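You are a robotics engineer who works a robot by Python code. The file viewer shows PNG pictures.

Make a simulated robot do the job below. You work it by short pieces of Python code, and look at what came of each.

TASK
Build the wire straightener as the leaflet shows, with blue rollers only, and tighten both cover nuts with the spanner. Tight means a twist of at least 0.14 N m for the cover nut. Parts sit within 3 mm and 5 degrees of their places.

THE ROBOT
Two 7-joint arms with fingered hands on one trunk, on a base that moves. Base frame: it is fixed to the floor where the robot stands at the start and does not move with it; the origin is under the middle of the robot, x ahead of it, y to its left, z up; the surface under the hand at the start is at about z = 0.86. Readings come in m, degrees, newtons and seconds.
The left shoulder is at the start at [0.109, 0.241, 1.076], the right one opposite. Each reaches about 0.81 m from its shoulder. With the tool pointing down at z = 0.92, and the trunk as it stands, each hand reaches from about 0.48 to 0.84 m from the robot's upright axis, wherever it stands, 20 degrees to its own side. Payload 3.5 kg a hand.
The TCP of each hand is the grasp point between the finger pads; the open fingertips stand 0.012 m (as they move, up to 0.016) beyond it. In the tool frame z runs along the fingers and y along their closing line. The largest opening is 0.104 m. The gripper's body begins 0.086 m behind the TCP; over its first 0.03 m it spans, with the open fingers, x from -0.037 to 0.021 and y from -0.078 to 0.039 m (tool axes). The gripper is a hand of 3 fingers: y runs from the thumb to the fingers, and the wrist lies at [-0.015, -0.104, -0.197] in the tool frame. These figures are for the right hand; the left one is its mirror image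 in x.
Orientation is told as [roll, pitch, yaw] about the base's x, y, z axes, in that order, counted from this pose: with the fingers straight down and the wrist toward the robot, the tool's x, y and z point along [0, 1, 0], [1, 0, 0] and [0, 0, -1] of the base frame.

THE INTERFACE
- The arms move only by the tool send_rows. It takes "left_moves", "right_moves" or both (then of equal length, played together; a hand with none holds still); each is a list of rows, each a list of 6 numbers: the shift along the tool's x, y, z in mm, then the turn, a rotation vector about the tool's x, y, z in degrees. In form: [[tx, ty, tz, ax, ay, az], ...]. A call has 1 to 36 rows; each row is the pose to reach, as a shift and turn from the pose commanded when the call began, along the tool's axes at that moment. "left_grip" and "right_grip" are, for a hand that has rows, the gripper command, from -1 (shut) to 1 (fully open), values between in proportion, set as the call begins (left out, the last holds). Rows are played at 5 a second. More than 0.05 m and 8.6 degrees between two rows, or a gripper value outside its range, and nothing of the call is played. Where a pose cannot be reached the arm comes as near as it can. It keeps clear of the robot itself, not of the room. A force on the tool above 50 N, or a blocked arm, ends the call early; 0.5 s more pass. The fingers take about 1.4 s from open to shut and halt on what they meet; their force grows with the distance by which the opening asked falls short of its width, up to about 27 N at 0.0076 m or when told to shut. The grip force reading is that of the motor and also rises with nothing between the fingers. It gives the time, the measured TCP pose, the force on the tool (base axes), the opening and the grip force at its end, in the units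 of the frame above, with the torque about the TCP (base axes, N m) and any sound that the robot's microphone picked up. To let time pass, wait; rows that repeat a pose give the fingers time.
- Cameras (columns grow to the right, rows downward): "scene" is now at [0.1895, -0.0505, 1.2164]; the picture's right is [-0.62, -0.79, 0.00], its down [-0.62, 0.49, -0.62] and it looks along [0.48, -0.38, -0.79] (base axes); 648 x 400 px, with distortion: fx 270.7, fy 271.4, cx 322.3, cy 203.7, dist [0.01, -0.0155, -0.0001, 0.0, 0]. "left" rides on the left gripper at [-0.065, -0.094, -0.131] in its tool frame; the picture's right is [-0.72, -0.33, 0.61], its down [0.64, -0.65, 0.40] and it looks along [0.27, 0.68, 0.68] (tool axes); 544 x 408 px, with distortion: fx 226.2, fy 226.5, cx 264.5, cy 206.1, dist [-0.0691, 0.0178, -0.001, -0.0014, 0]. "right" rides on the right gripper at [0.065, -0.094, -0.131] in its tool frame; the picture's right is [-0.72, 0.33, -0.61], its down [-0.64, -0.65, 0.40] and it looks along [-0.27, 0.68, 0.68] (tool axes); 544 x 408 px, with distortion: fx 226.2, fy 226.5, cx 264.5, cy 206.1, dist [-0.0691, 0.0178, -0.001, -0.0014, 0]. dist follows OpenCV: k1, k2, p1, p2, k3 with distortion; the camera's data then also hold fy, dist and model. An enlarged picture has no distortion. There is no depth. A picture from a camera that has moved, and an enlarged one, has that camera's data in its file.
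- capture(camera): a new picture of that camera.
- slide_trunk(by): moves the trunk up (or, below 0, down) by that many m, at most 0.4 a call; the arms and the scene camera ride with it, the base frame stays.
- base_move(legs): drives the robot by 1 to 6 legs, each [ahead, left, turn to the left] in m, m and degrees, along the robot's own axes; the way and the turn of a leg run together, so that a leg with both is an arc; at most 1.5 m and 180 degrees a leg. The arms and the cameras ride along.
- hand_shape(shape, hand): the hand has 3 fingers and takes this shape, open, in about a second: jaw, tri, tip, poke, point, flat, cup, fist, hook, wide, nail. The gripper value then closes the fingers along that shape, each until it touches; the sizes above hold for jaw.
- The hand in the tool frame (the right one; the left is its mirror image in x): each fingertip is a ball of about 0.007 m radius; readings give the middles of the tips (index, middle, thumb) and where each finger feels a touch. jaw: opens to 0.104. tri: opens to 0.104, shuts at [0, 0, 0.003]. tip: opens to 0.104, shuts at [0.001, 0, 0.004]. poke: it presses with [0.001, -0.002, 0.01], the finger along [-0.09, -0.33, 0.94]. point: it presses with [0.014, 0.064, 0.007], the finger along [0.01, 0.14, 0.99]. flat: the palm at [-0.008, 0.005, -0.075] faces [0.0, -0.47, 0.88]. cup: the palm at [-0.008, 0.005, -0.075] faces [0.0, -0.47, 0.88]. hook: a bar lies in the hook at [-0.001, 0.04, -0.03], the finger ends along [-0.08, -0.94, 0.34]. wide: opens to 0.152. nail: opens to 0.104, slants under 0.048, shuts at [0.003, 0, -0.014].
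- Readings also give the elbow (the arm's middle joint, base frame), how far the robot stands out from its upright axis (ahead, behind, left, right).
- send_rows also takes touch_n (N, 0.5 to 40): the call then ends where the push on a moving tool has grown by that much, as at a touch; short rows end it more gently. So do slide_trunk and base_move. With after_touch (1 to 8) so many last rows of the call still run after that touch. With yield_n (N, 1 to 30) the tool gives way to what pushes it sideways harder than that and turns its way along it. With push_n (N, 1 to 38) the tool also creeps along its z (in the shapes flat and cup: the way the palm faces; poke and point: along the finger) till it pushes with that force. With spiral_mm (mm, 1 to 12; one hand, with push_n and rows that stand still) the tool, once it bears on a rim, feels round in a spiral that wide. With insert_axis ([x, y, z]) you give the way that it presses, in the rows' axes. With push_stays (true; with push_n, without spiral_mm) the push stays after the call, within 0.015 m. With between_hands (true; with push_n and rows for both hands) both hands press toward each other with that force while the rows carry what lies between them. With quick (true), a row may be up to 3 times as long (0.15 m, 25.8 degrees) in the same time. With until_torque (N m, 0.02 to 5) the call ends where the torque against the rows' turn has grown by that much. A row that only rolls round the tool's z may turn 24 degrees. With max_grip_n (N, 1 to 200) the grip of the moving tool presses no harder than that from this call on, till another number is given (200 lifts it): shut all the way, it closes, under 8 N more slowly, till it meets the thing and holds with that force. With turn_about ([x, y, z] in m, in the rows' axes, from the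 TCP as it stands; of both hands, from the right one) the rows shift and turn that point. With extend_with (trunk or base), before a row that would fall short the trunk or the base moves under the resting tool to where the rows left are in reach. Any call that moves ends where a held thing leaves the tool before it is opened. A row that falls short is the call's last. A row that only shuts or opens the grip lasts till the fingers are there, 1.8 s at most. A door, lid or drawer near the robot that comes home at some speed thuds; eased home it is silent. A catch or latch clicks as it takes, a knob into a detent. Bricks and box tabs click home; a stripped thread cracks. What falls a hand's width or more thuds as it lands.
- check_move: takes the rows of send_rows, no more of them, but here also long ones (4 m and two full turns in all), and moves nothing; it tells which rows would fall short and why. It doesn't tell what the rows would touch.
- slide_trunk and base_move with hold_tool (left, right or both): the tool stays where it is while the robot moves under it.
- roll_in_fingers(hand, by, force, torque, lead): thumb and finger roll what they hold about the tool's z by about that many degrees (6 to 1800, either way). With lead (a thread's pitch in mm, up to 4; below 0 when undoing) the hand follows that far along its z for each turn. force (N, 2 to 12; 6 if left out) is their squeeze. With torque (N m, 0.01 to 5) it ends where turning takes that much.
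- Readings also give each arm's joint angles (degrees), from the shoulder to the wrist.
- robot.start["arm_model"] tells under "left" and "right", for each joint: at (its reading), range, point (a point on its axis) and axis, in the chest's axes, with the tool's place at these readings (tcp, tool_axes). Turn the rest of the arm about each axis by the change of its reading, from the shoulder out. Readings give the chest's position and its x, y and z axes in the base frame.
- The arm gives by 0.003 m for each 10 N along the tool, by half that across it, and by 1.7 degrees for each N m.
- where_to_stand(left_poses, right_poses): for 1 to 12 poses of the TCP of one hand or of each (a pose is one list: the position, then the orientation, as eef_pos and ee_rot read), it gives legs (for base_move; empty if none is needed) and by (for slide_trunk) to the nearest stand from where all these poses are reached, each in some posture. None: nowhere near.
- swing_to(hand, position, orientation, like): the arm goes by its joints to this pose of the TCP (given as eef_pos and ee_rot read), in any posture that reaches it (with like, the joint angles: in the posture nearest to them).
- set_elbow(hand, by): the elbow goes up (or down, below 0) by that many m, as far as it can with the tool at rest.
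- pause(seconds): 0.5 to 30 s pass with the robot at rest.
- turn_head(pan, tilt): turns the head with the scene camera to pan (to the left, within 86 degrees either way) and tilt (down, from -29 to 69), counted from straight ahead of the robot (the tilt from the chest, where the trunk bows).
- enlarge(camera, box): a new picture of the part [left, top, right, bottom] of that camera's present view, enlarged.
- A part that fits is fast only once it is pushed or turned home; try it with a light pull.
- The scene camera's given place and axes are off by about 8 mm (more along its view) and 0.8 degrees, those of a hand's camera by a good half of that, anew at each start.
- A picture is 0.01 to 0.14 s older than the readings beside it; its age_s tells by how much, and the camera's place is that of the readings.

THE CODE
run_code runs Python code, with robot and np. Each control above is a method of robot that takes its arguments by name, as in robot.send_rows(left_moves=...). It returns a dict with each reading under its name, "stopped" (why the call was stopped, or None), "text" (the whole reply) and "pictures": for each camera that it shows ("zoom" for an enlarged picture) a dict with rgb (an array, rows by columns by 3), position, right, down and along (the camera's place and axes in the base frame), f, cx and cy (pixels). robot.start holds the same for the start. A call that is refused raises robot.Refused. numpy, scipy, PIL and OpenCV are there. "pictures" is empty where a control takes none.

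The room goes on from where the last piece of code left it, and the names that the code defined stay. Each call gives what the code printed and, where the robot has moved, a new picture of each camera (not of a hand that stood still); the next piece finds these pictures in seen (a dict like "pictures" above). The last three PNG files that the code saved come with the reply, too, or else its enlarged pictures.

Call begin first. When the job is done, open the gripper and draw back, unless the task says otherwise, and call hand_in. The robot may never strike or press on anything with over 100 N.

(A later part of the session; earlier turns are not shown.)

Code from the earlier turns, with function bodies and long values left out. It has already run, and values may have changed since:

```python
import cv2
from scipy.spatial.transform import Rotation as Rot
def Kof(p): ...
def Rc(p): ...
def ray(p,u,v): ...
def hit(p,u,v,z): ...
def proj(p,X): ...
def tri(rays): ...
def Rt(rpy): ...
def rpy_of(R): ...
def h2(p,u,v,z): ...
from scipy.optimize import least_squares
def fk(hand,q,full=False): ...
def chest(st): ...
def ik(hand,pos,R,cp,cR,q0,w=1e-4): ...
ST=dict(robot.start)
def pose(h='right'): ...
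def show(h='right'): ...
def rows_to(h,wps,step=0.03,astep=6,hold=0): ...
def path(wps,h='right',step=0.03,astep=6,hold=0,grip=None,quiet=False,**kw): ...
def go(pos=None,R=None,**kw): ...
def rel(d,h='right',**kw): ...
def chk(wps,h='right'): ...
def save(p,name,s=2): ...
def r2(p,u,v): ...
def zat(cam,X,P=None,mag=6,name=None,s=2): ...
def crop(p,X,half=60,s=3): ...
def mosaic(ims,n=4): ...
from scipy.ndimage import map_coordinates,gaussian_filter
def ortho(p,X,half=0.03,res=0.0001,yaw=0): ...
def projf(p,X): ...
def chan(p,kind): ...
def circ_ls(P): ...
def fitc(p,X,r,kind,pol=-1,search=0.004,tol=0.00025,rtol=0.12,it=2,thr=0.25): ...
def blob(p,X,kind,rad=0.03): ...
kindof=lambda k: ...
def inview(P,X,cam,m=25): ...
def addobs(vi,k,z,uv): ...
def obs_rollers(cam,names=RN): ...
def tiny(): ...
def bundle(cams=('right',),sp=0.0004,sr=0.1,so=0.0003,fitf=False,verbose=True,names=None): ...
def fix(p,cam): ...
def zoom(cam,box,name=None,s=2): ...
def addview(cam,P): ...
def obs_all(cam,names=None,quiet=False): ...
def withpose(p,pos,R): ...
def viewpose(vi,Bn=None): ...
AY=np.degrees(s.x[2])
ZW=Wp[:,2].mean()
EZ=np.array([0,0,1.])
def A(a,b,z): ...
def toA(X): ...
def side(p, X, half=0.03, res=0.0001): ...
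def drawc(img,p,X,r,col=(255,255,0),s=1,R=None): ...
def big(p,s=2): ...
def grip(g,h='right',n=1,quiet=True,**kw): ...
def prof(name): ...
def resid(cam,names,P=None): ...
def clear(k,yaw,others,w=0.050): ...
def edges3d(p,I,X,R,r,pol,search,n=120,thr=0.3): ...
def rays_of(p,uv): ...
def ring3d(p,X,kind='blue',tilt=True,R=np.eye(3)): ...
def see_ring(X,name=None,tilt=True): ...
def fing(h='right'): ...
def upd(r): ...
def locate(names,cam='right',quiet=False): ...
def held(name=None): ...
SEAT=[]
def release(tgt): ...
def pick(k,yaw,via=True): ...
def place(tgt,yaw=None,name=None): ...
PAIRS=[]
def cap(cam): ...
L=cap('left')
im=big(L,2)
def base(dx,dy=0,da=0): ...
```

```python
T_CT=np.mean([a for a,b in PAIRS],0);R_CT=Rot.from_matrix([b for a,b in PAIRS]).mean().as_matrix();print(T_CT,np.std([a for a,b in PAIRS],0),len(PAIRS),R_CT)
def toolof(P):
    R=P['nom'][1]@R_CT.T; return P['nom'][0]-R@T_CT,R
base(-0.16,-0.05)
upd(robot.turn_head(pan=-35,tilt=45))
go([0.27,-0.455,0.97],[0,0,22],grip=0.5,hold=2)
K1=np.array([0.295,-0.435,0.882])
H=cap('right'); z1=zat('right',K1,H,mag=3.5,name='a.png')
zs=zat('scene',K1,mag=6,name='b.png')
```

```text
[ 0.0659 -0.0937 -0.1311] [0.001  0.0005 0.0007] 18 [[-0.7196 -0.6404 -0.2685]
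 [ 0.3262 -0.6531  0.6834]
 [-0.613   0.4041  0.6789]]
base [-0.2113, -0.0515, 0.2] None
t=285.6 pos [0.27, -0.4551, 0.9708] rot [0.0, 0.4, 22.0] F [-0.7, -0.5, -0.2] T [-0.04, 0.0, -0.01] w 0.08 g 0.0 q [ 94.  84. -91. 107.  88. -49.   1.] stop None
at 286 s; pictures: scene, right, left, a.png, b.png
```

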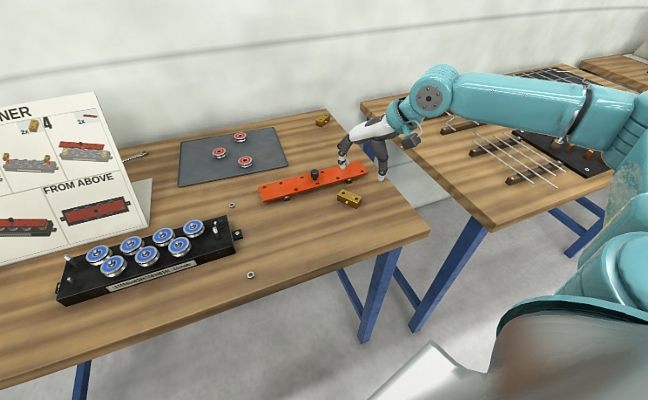

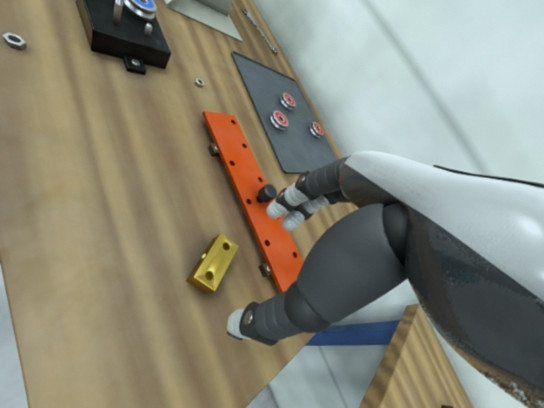

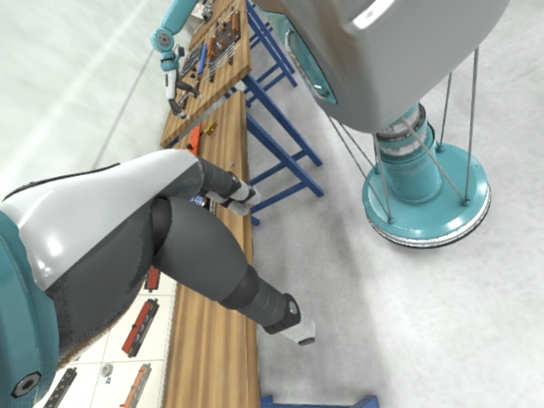

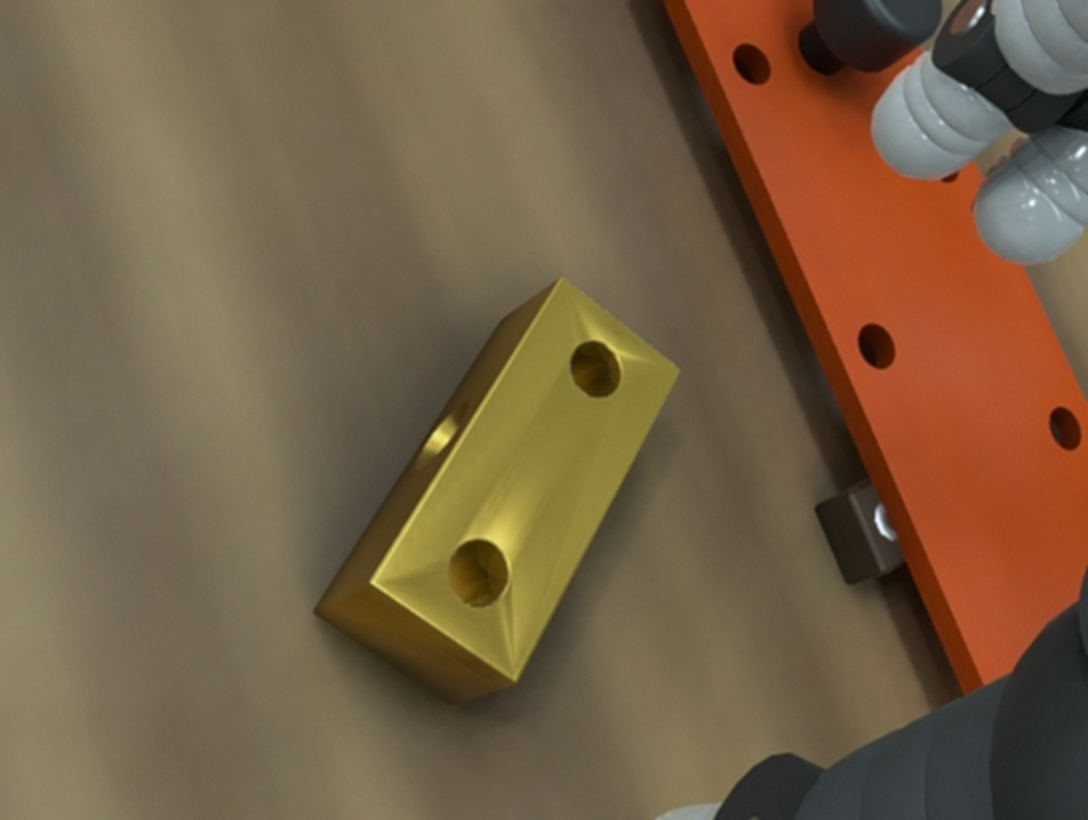

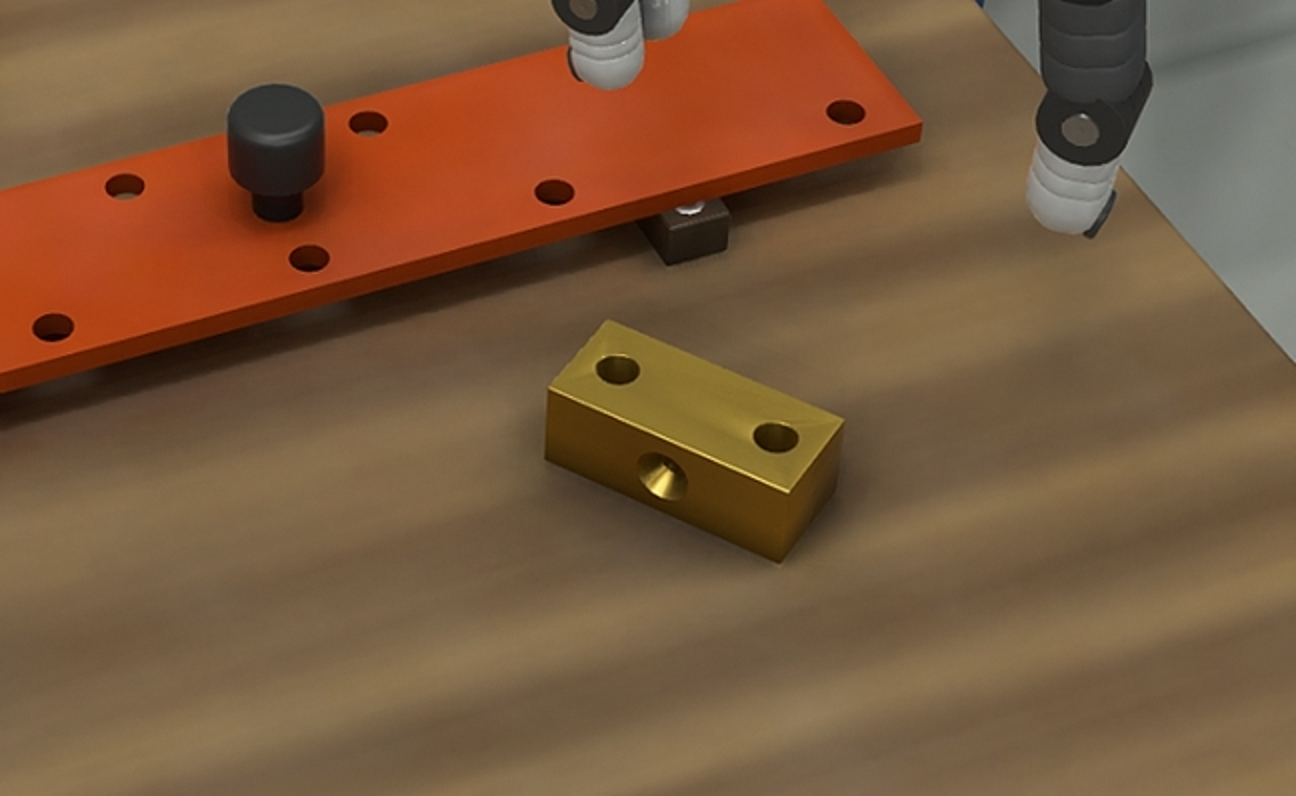

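```python
cs={'farL':((561,277),(549,389)),'farR':((680,370),(608,320)),'nearL':((372,582),(790,491)),'nearR':((515,682),(845,418)),'hfar':((596,369),(618,369)),'hnear':((479,572),(776,437)),'botNearL':((314,611),(781,562)),'botFarL':((503,318),(545,459))}
Q={}
for k,(a,b) in cs.items():
    X,e=tri([r2(z1,*a),r2(zs,*b)]);Q[k]=X;print(k,X,np.round(e,4))
print('L',np.linalg.norm(Q['farL']-Q['nearL']),'W',np.linalg.norm(Q['farL']-Q['farR']),'holes',np.linalg.norm(Q['hfar']-Q['hnear']))
for zt in(0.880,0.882,0.884):
    q={k:h2(z1,*a,zt) for k,(a,b) in cs.items()};print(zt,np.linalg.norm(q['farL']-q['nearL']),np.linalg.norm(q['farL']-q['farR']),np.linalg.norm(q['hfar']-q['hnear']))
go([0.27,-0.56,0.97],[0,0,60],hold=2)
H=cap('right'); z2=zat('right',K1,H,mag=3.5,name='a.png',s=1.5)
```

```text
farL [ 0.309  -0.4193  0.8823] [0.0003 0.0003]
farR [ 0.319  -0.4432  0.8818] [0.0003 0.0003]
nearL [ 0.2556 -0.4406  0.8831] [0.0004 0.0004]
nearR [ 0.2649 -0.464   0.8831] [0.0006 0.0006]
hfar [ 0.3049 -0.4348  0.8826] [0.0004 0.0004]
hnear [ 0.2694 -0.4487  0.8828] [0.0004 0.0004]
botNearL [ 0.2554 -0.4405  0.8621] [0.0004 0.0004]
botFarL [ 0.3091 -0.4193  0.8612] [0.0003 0.0003]
L 0.05756493640622489 W 0.02596812152655023 holes 0.038129639559714545
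0.88 0.057979759014758846 0.026022137879334356 0.03846324457715048
0.882 0.057438988339847175 0.025779432333420203 0.03810450223184371
0.884 0.05689821766493553 0.025536726787505924 0.03774575988653689
t=287.7 pos [0.2713, -0.5591, 0.9695] rot [-0.2, -0.2, 59.9] F [-0.3, 0.1, 0.5] T [0.0, 0.03, -0.01] w 0.08 g 0.1 q [ 91.  74. -87.  62. 126. -76. -78.] stop None
at 288 s; pictures: scene, right, a.png
```

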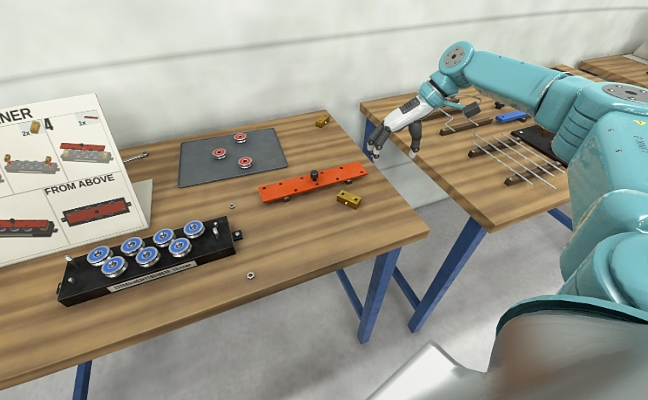

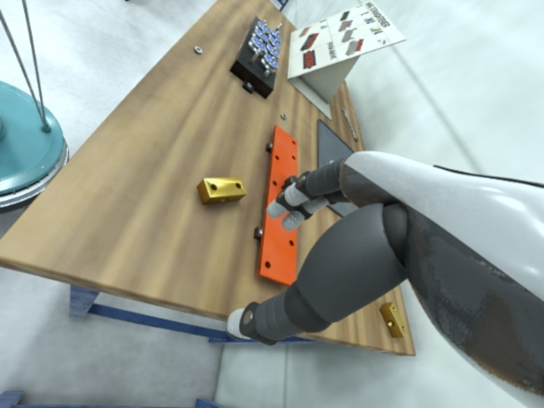

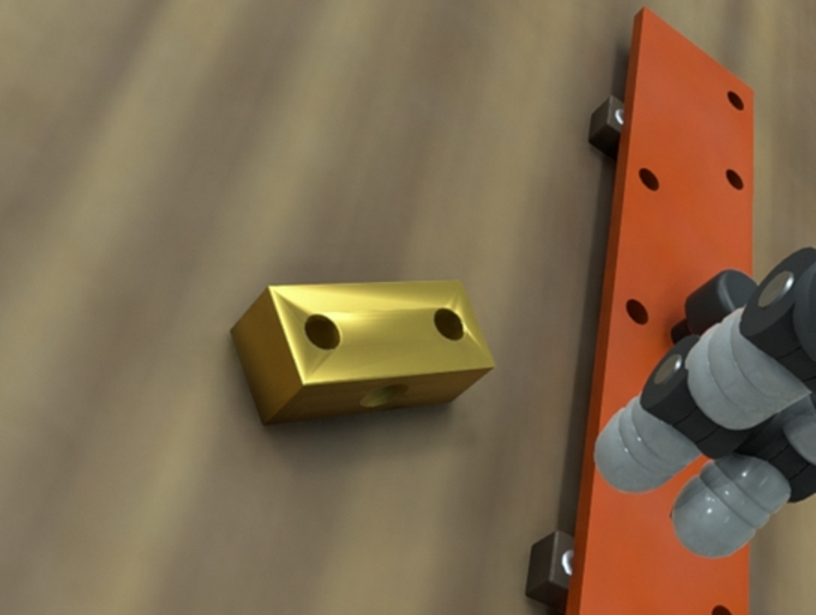

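```python
def seg(a,b,n,m=0.08):
    a,b=np.array(a,float),np.array(b,float);t=np.linspace(m,1-m,n)[:,None];d=(b-a)/np.linalg.norm(b-a)
    return np.c_[a+(b-a)*t,np.tile(d,(n,1))]
def circ(c,r,n):
    th=np.linspace(0,2*np.pi,n,endpoint=False)
    return np.c_[c[0]+r*np.cos(th),c[1]+r*np.sin(th),np.full(n,c[2]),-np.sin(th),np.cos(th),0*th]
def box_model(L,W,Hh,camloc,n=30,bottom=True):
    c=[np.array(v) for v in [(L/2,W/2,0),(-L/2,W/2,0),(-L/2,-W/2,0),(L/2,-W/2,0)]]; M=[]
    for i in range(4):
        a,b=c[i],c[(i+1)%4]; nn=max(8,int(n*np.linalg.norm(a-b)/0.058)); M.append(seg(a,b,nn))
        nrm=np.cross(b-a,EZ); mid=(a+b)/2
        if bottom and nrm@(camloc-mid)>0:
            M.append(seg(a-Hh*EZ,b-Hh*EZ,nn//2)); M.append(seg(a,a-Hh*EZ,6)); M.append(seg(b,b-Hh*EZ,6))
    return np.vstack(M)
def gradimg(p,s=1.0):
    if '_g' not in p:
        a=np.sqrt(p['rgb'].astype(float)+8)*10
        p['_g']=np.stack([gaussian_filter(a[...,i],s) for i in range(3)])
    return p['_g']
def fit_model(items,X,R,searches=(25,12,6,3),w_tilt=0.0,w_z=0.0,z0=None):
    # items: list of (picture, model Nx6)
    X=np.array(X,float);R=np.array(R)
    z0=X[2] if z0 is None else z0
    for srch in searches:
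        D=[]
        for p,M in items:
            G=gradimg(p); Pw=X+M[:,:3]@R.T; uv=projf(p,Pw); t=projf(p,Pw+1e-4*M[:,3:]@R.T)-uv
            t/=np.linalg.norm(t,axis=1)[:,None]; n=np.c_[-t[:,1],t[:,0]]
            s=np.arange(-srch,srch+.01,0.25); S=uv[:,None]+s[None,:,None]*n[:,None]
            V=np.stack([sum(map_coordinates(g,[S[...,1]+o*t[:,1:2],S[...,0]+o*t[:,0:1]],order=1,mode='nearest') for o in(-1.5,0,1.5))/3 for g in G])
            gm=np.sqrt((np.gradient(V,axis=2)**2).sum(0))*4; sc=gm*np.exp(-0.5*(s/(srch*0.8))**2)
            k=sc.argmax(1); gg=gm[np.arange(len(k)),k]
            h_,w_=p['rgb'].shape[:2]
            ok=(gg>1.5)&(k>0)&(k<len(s)-1)&(uv[:,0]>2)&(uv[:,0]<w_-3)&(uv[:,1]>2)&(uv[:,1]<h_-3)
            D.append((p,M[ok],S[np.arange(len(k)),k][ok],n[ok]))
        def f(x):
            Rn=Rot.from_rotvec(x[3:]).as_matrix()@R
            return np.r_[np.concatenate([((projf(p,x[:3]+M[:,:3]@Rn.T)-S)*n).sum(1) for p,M,S,n in D]),w_tilt*np.degrees(Rn[:2,2]),w_z*1e3*(x[2]-z0)]
        nE=sum(len(d[1]) for d in D); fs=max(0.6,srch/6)
        def fr(x):
            e=f(x); e[:nE]=np.sign(e[:nE])*fs*np.sqrt(np.log1p((e[:nE]/fs)**2)); return e
        so=least_squares(fr,np.r_[X,0,0,0],x_scale=[1e-3]*3+[0.02]*3)
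        e=f(so.x)[:nE]; X=so.x[:3];R=Rot.from_rotvec(so.x[3:]).as_matrix()@R
    return dict(X=X,R=R,n=(np.abs(e)<1).sum()/sum(len(m) for p,m in items),yaw=np.degrees(np.arctan2(R[1,0],R[0,0])),tilt=np.degrees(R[:2,2]))
def overlay(p,M,X,R,s=2,im=None,col=(255,0,255)):
    im=big(p,s) if im is None else im
    for u,v in (projf(p,X+M[:,:3]@R.T)+.5)*s-.5:
        if abs(u)<5000 and abs(v)<5000: cv2.circle(im,(int(round(u*8)),int(round(v*8))),10,col,-1,cv2.LINE_AA,3)
    return im
def Rz(y): return Rot.from_euler('z',y,degrees=True).as_matrix()
def blockM(p,X,R): return np.vstack([box_model(0.058,0.026,0.021,R.T@(p['position']-X)),circ((0.019,0,0),0.0046,24),circ((-0.019,0,0),0.0046,24)])
def see_block(X,R,name=None,mag=3.3,**kw):
    z=zat('right',X,mag=mag); M=blockM(z,X,R); g=fit_model([(z,M)],X,R,**kw)
    p,Rr=toolof(z); g['tool']=Rr.T@(g['X']-p); g['toolR']=Rr.T@g['R']; g['tp']=p; g['tR']=Rr
    print('block',g['X'],'yaw',round(g['yaw'],2),'tilt',g['tilt'].round(2),'n',round(g['n'],2),'tool',(g['tool']*1e3).round(2))
    if name: save(overlay(z,M,g['X'],g['R']),name,1)
    return g
K1=np.array([0.2871,-0.4417,0.8825])
path([([0.287,-0.442,0.97],[0,0,21.5]),([0.287,-0.442,0.907],None)],hold=2,grip=0.3)
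g=see_block(K1,Rz(21.5),'a.png')
```

```text
t=290.1 pos [0.2853, -0.4413, 0.9074] rot [0.1, 0.2, 21.4] F [-0.3, 0.1, 0.0] T [-0.01, 0.0, 0.02] w 0.0689 g 0.1 q [ 84.  79. -92. 102.  81. -39.   5.] stop None
block [ 0.2873 -0.4422  0.8834] yaw 21.35 tilt [ 0.49 -0.06] n 0.93 tool [ 0.16  1.83 24.46]
at 290 s; pictures: scene, right, a.png
```

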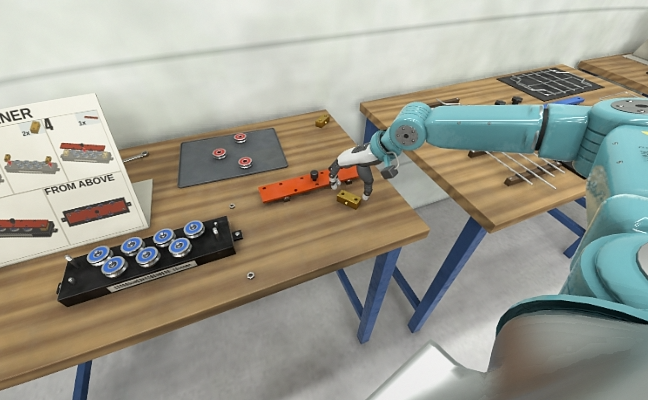

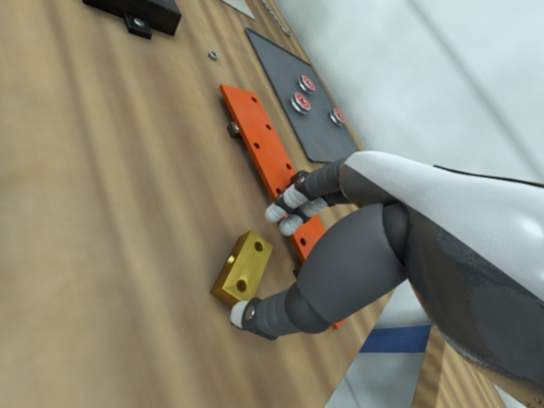

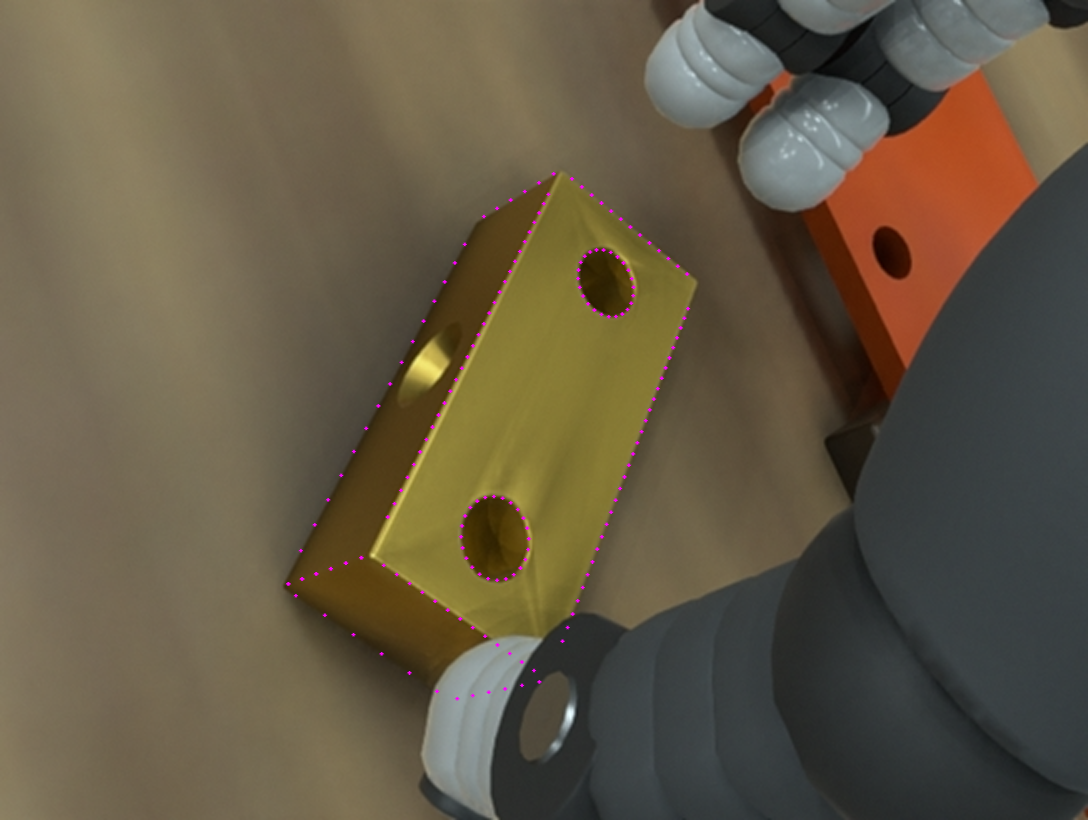

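```python
def grab_block(g,name=None):
    Rd=Rt([0,0,g['yaw']]); dlt=g['X']-Rd@np.array([0,0,-0.0055])-g['tp']; p1=pose()[0]+dlt
    r=path([(p1*[1,1,0]+[0,0,pose()[0][2]-0.004],Rd),(p1,None)],step=0.004,touch_n=3,hold=1); fing()
    assert not r['stopped']
    grip(-1,max_grip_n=14);grip(-1,n=4,quiet=False);fing()
    rel([0,0,0.04],step=0.008,hold=2)
    return see_block(g['X']+[0,0,0.04],g['R'],name)
g=grab_block(g,'a.png');fing()
```

```text
t=292.3 pos [0.287, -0.4404, 0.8764] rot [-0.3, 0.1, 21.5] F [-0.7, 0.4, 0.0] T [-0.01, -0.04, 0.01] w 0.0689 g 0.0 q [ 80.  77. -93. 100.  78. -34.   6.] stop None
tips [[0.0087, 0.0407, 0.0036], [-0.0093, 0.0411, 0.0044], [0.0004, -0.042, 0.0028]] touch None
t=294.7 pos [0.2872, -0.4406, 0.8763] rot [-0.3, 0.0, 21.5] F [-0.2, -0.5, -0.1] T [0.01, 0.02, 0.0] w 0.0519 g 14.0 q [ 80.  77. -93. 100.  78. -34.   6.] stop None
tips [[0.0089, 0.0337, 0.0038], [-0.0081, 0.0334, 0.0034], [0.0002, -0.0344, 0.0031]] touch [[0.0093, 0.029, 0.0032], [-0.0085, 0.0287, 0.0046], [-0.0006, -0.0289, 0.0026]]
t=296.2 pos [0.2876, -0.4423, 0.9153] rot [-0.3, 0.0, 21.5] F [-0.1, 0.0, -3.4] T [0.01, 0.0, -0.01] w 0.0519 g 14.2 q [ 84.  79. -90. 103.  81. -40.   5.] stop None
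block [ 0.2871 -0.4416  0.9229] yaw 21.11 tilt [ 0.28 -0.39] n 0.81 tool [ 0.87 -0.41 -5.51]
tips [[0.0089, 0.0337, 0.0038], [-0.0081, 0.0334, 0.0034], [0.0002, -0.0344, 0.0031]] touch [[0.0088, 0.0288, 0.0043], [-0.0075, 0.0287, 0.004], [0.0005, -0.0289, 0.0031]]
at 296 s; pictures: scene, right, a.png
```

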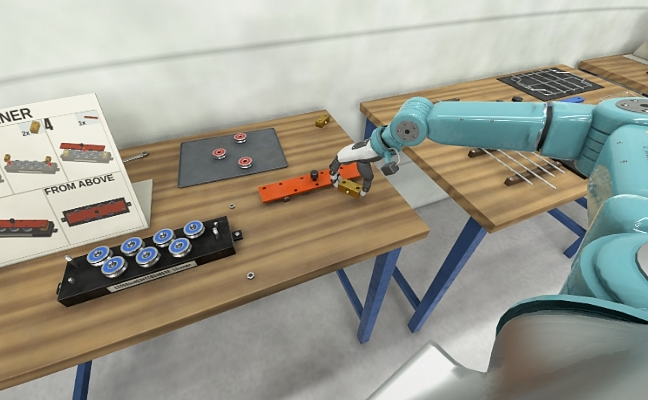

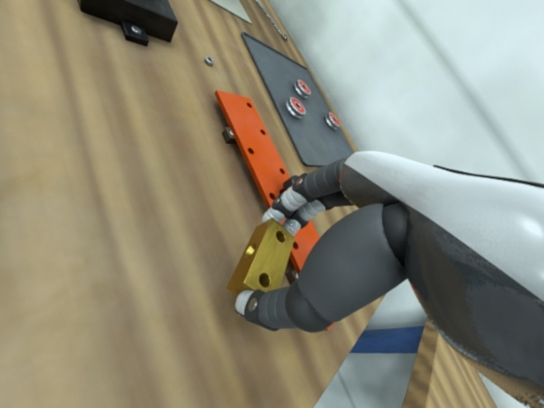

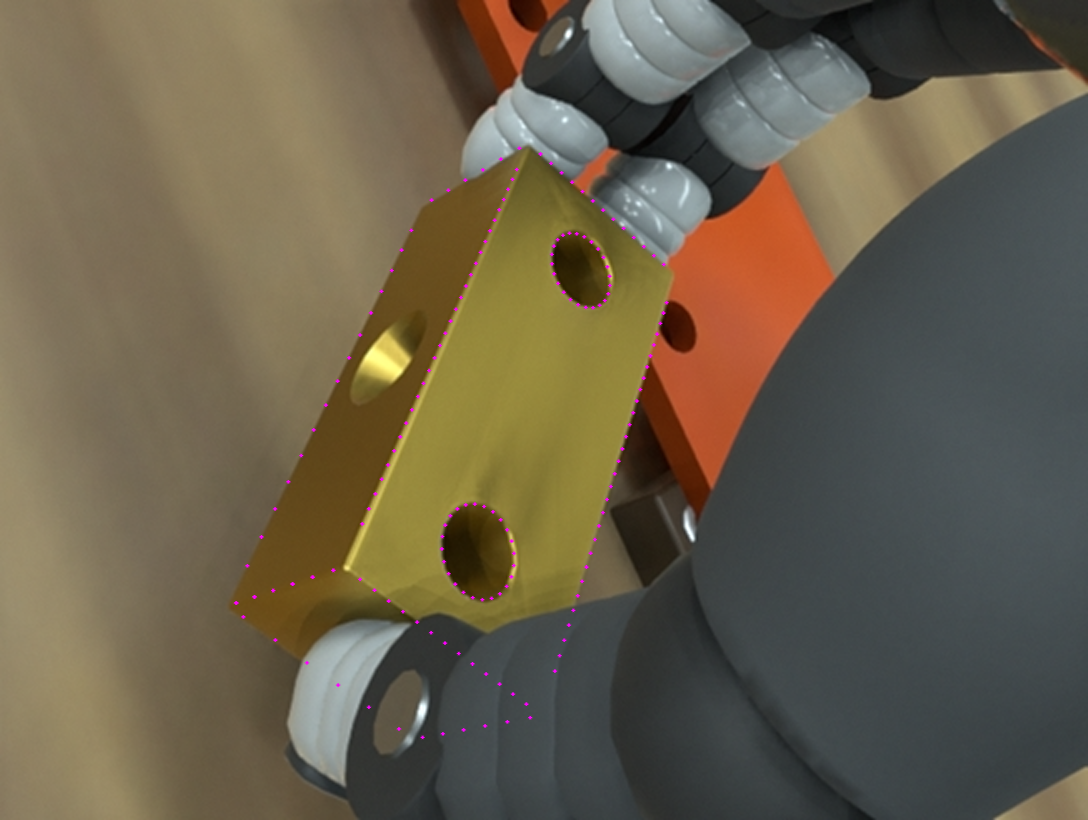

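```python
go([0.30,-0.30,0.99],[0,0,AY])
base(0.08,0.22)
upd(robot.turn_head(pan=-15,tilt=52))
KL=A(0,135,ZW-0.002+0.021);KR=A(0,-135,ZW-0.002+0.021)
def held_block(name=None,**kw):
    global GB
    p,R=toolof(cap('right')); GB=see_block(p+R@GB['tool'],R@GB['toolR'],name,**kw); return GB
GB=g
path([(KL*[1,1,0]+[0,0,0.98],[0,0,AY]),(KL*[1,1,0]+[0,0,0.948],None)],hold=3)
g=held_block('a.png'); d=locate(SEAT)
print('err',((g['X']+d-KL)*1e3).round(2),g['yaw']-AY)
zat('right',A(0,135,0.91),mag=2.5,name='b.png')
```

```text
t=298.0 pos [0.2992, -0.3001, 0.9924] rot [0.2, -0.1, -13.5] F [0.0, -0.3, -2.5] T [-0.02, 0.0, 0.02] w 0.0514 g 13.8 q [ 92.  57. -85. 120.  52. -84.  78.] stop None
base [-0.1293, 0.1716, -0.1] None
t=304.1 pos [0.4233, 0.1329, 0.9481] rot [0.2, 0.0, -13.2] F [-1.1, 0.7, -3.2] T [0.0, 0.0, 0.03] w 0.0513 g 13.8 q [ 89.  16. -89.  93.  45. -90.  91.] stop None
block [0.422  0.1342 0.953 ] yaw -13.62 tilt [-0.33 -1.8 ] n 0.86 tool [ 0.78 -1.08 -5.09]
locate ['BwN1', 'BwF2', 'BwF3'] [-0.05  0.51 -0.59] res 0.09
err [-0.01 -1.   40.49] -0.24310301639438592
at 304 s; pictures: scene, right, left, a.png, b.png
```

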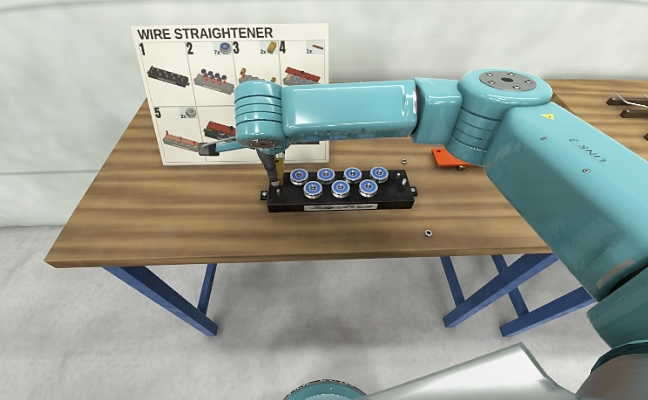

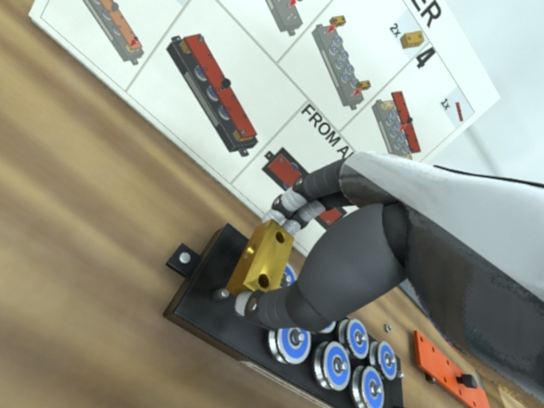

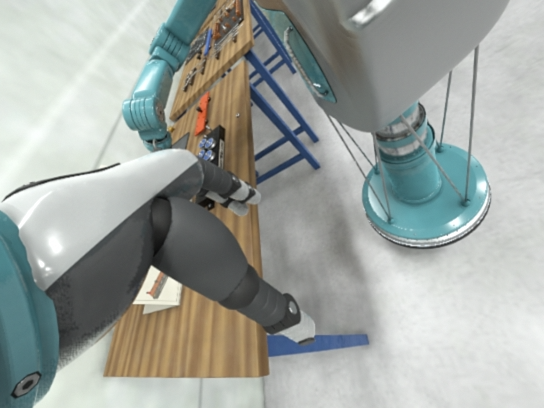

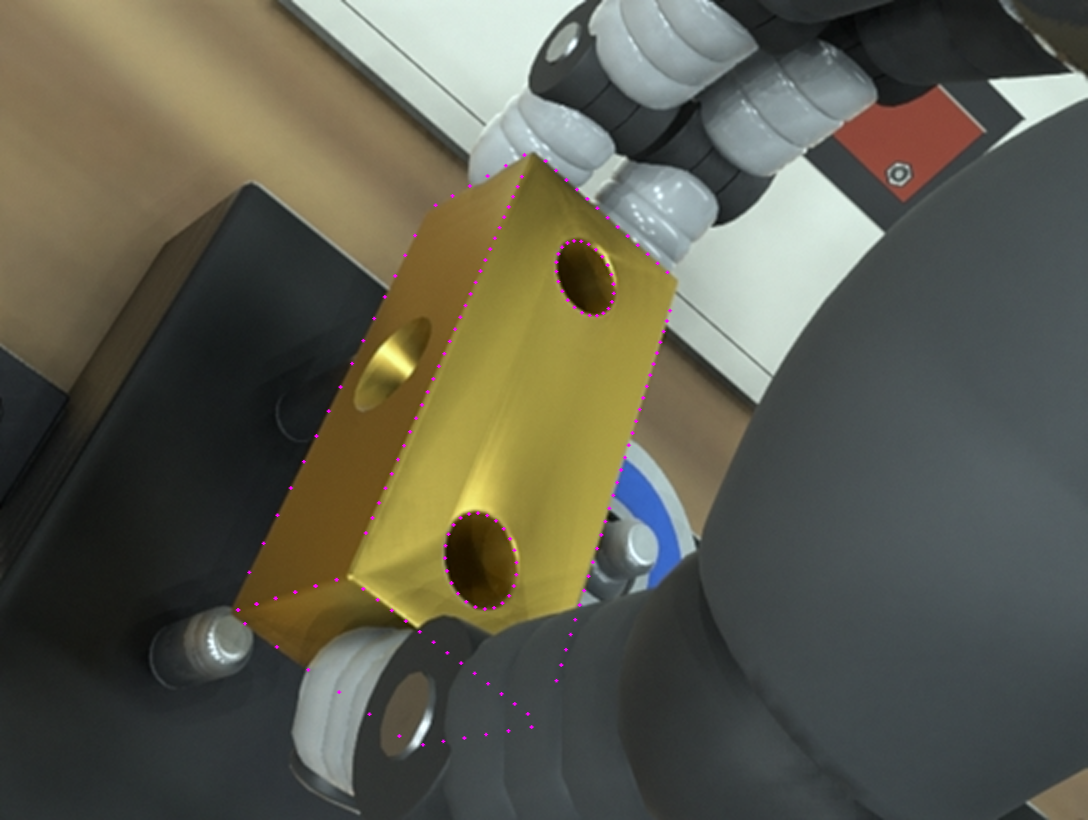

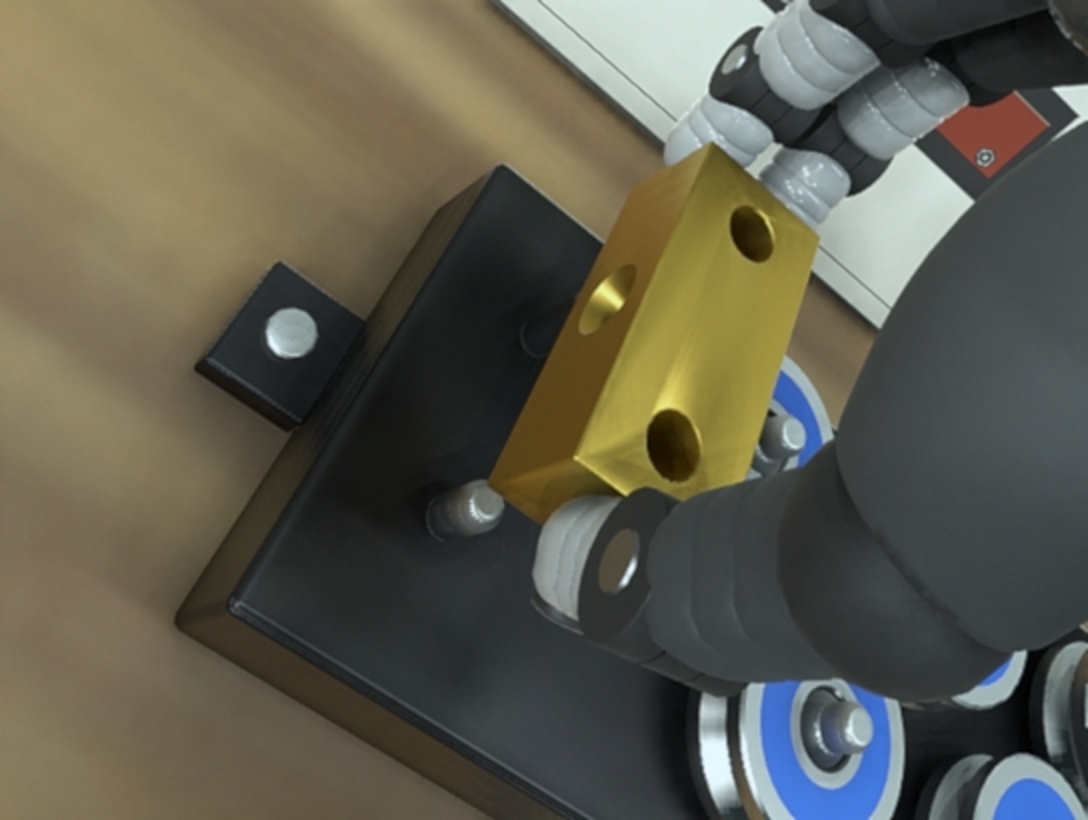

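```python
def servo_pose(g,d,Xt,Rtg):
    dR=Rtg@g['R'].T; p,R=pose()
    pn=(Xt-d)-dR@(g['X']-g['tp'])
    return p+(pn-g['tp']),dR@R
def put_block(K,g,d,refs=None):
    refs=refs or SEAT
    pn,Rn=servo_pose(g,d,K+[0,0,0.0385],Rz(AY)); go(pn,Rn,step=0.003,hold=2,touch_n=3)
    g=held_block(); d=locate(refs); print('err',((g['X']+d-K)*1e3).round(2),g['yaw']-AY)
    pn,Rn=servo_pose(g,d,K+[0,0,0.0385],Rz(AY))
    r=path([(pn,Rn),(pn-[0,0,0.018],None)],step=0.0015,touch_n=4)
    g=held_block(); d=locate(refs); print('err',((g['X']+d-K)*1e3).round(2),g['yaw']-AY)
    if r['stopped']: return g,d
    pn,Rn=servo_pose(g,d,K+[0,0,0.0185],Rz(AY))
    r=path([(pn,Rn),(pn-[0,0,0.0195],None)],step=0.0015,touch_n=4)
    g=held_block('a.png'); d=locate(refs); print('err',((g['X']+d-K)*1e3).round(2),g['yaw']-AY)
    return g,d
g,d=put_block(KL,g,d)
```

```text
t=304.9 pos [0.4218, 0.1354, 0.9455] rot [-1.6, 0.1, -13.2] F [-0.5, -1.3, -2.7] T [-0.02, 0.01, 0.01] w 0.0513 g 14.3 q [ 90.  14. -90.  92.  45. -91.  91.] stop None
block [0.4223 0.1345 0.9519] yaw -14.35 tilt [ 0.2  -0.05] n 0.88 tool [ 1.01 -0.99 -5.01]
locate ['BwN1', 'BwF2', 'BwF3'] [-0.55  0.75 -1.06] res 0.12
err [-0.27 -0.4  38.89] -0.9777758388259592
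t=308.1 pos [0.4226, 0.1334, 0.9319] rot [-1.6, -0.4, -12.2] F [-0.2, 0.1, -2.2] T [0.02, 0.0, 0.01] w 0.0513 g 14.1 q [ 88.  14. -91.  92.  43. -89.  90.] stop stopped in row 13 (right hand): the force on the tool changed by as much as was asked; the commanded pose now lies on the row's line, as far along as the tool got
block [0.423  0.1358 0.9374] yaw -12.93 tilt [-0.32 -0.36] n 0.85 tool [ 0.86 -1.25 -5.17]
locate ['BwN1', 'BwF2', 'BwF3'] [-1.19 -0.65 -0.86] res 0.12
err [-0.23 -0.5  24.56] 0.4431879213709813
at 308 s; pictures: scene, right, 855_zoom.png, 856_zoom.png, 857_zoom.png
```

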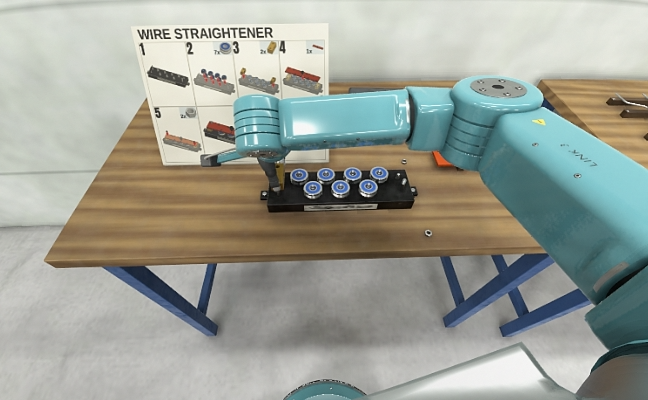

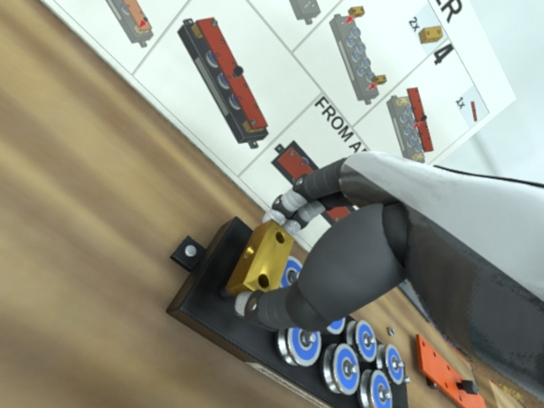

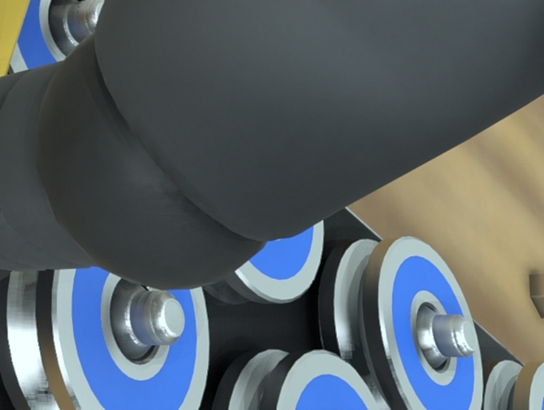

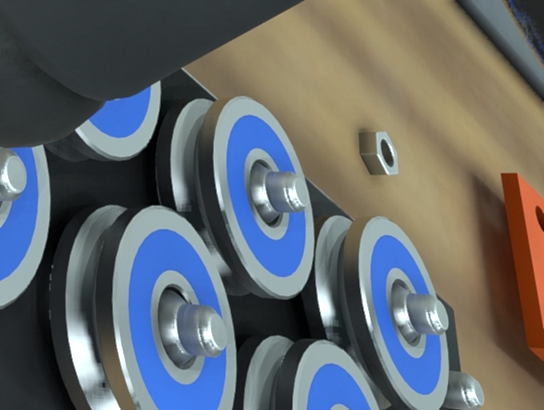

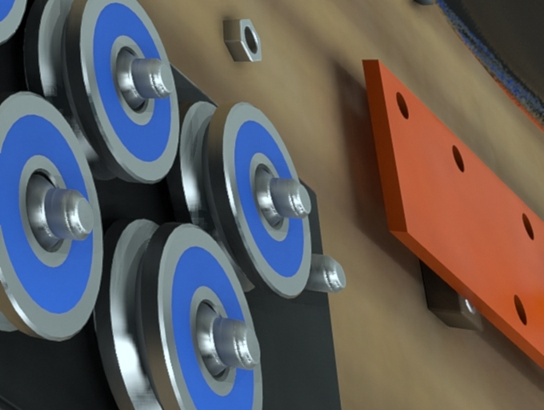

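```python
zat('scene',KL,mag=6,name='b.png')
pn,Rn=servo_pose(g,d,KL+[0,0,0.0245],Rz(AY))
r=path([(pn,Rn),(pn-[0,0,0.008],None)],step=0.001,touch_n=5)
g=held_block('a.png'); d=locate(SEAT); print('err',((g['X']+d-KL)*1e3).round(2),g['yaw']-AY)
```

```text
t=310.3 pos [0.4234, 0.1342, 0.9234] rot [-2.1, 0.1, -12.7] F [0.2, -1.2, -2.4] T [0.03, 0.0, -0.02] w 0.0513 g 14.1 q [ 87.  14. -91.  90.  43. -89.  90.] stop None
block [0.4211 0.1352 0.9288] yaw -13.45 tilt [0.52 0.37] n 0.84 tool [ 0.85 -1.18 -5.  ]
locate ['BwN1', 'BwF2', 'BwF3'] [ 1.12  0.33 -0.32] res 0.11
err [ 0.24 -0.2  16.55] -0.07693086660887793
at 310 s; pictures: scene, right, b.png, a.png
```

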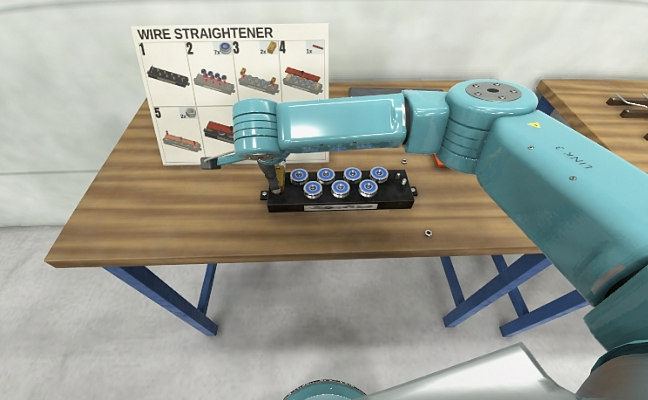

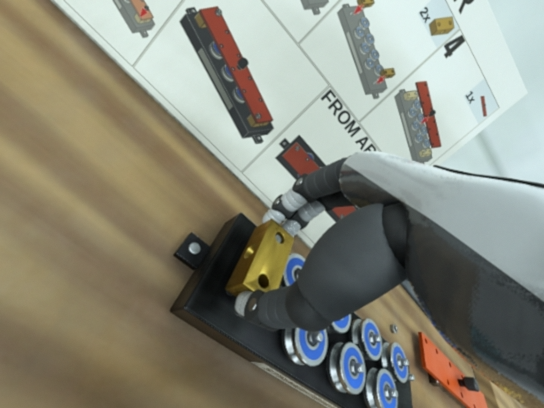

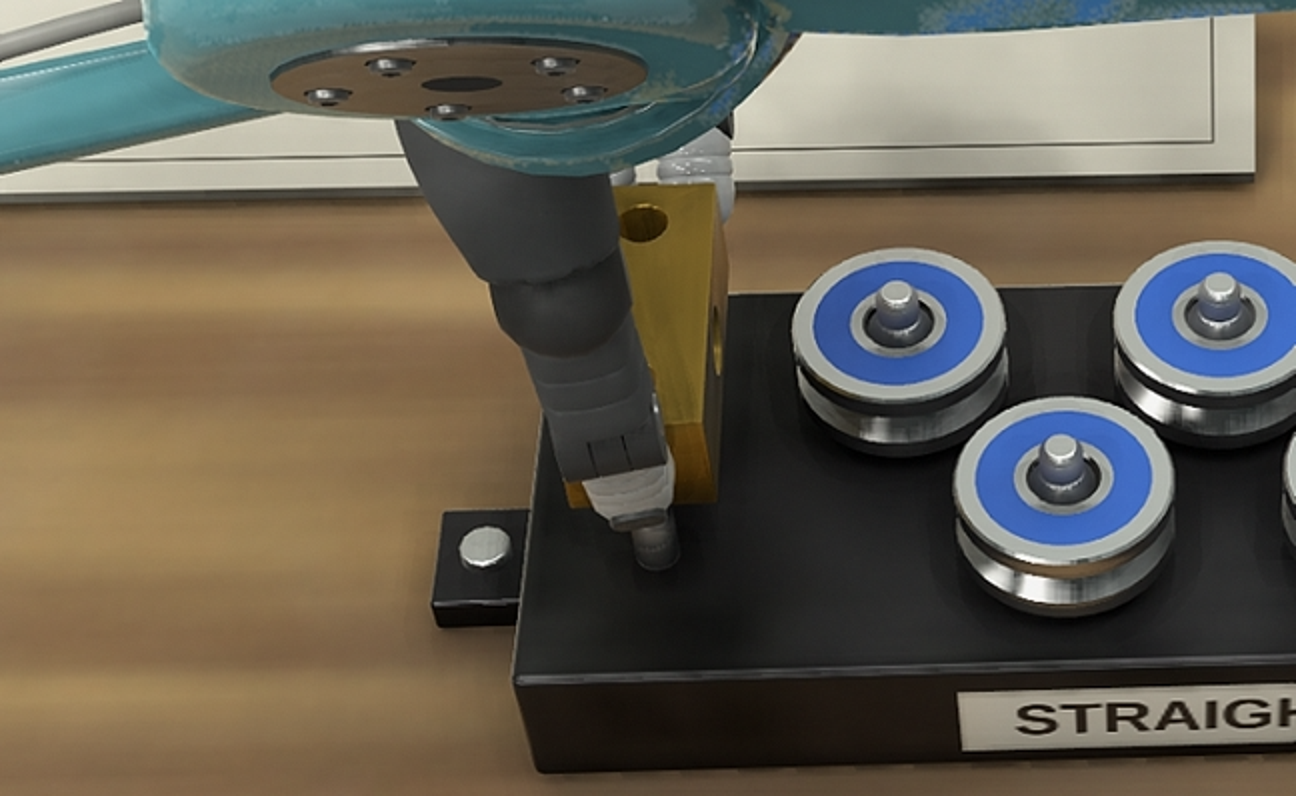

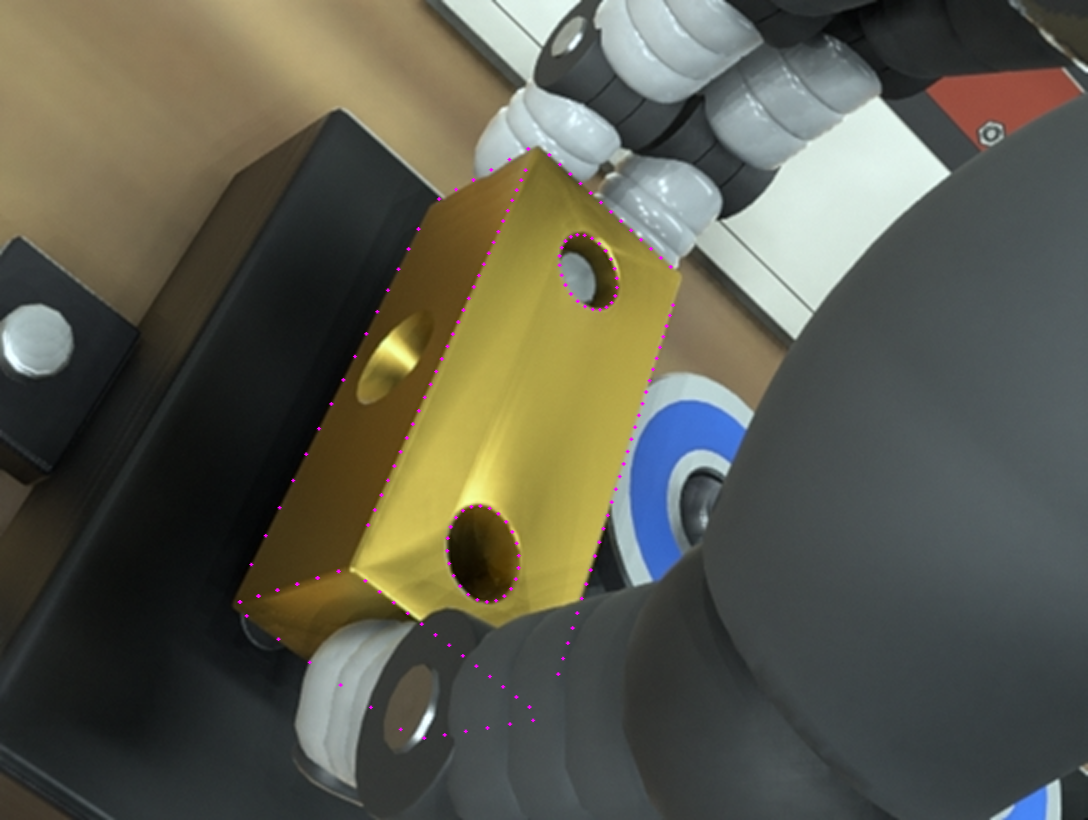

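```python
r=rel([0,0,-0.0175],step=0.001,touch_n=5)
g=held_block('a.png'); d=locate(SEAT); print('err',((g['X']+d-KL)*1e3).round(2),g['yaw']-AY)
```

```text
t=314.1 pos [0.4232, 0.1346, 0.9062] rot [-2.1, 0.1, -12.7] F [0.7, -1.0, -2.4] T [0.0, 0.0, -0.04] w 0.0513 g 14.4 q [ 86.  14. -92.  89.  41. -88.  91.] stop None
block [0.4219 0.1363 0.9128] yaw -13.66 tilt [0.79 0.22] n 0.83 tool [ 0.99 -1.44 -5.38]
locate ['BwN1', 'BwF2', 'BwF3'] [ 0.43  0.   -0.53] res 0.07
err [0.36 0.63 0.35] -0.2895470718352495
at 314 s; pictures: scene, right, a.png
```

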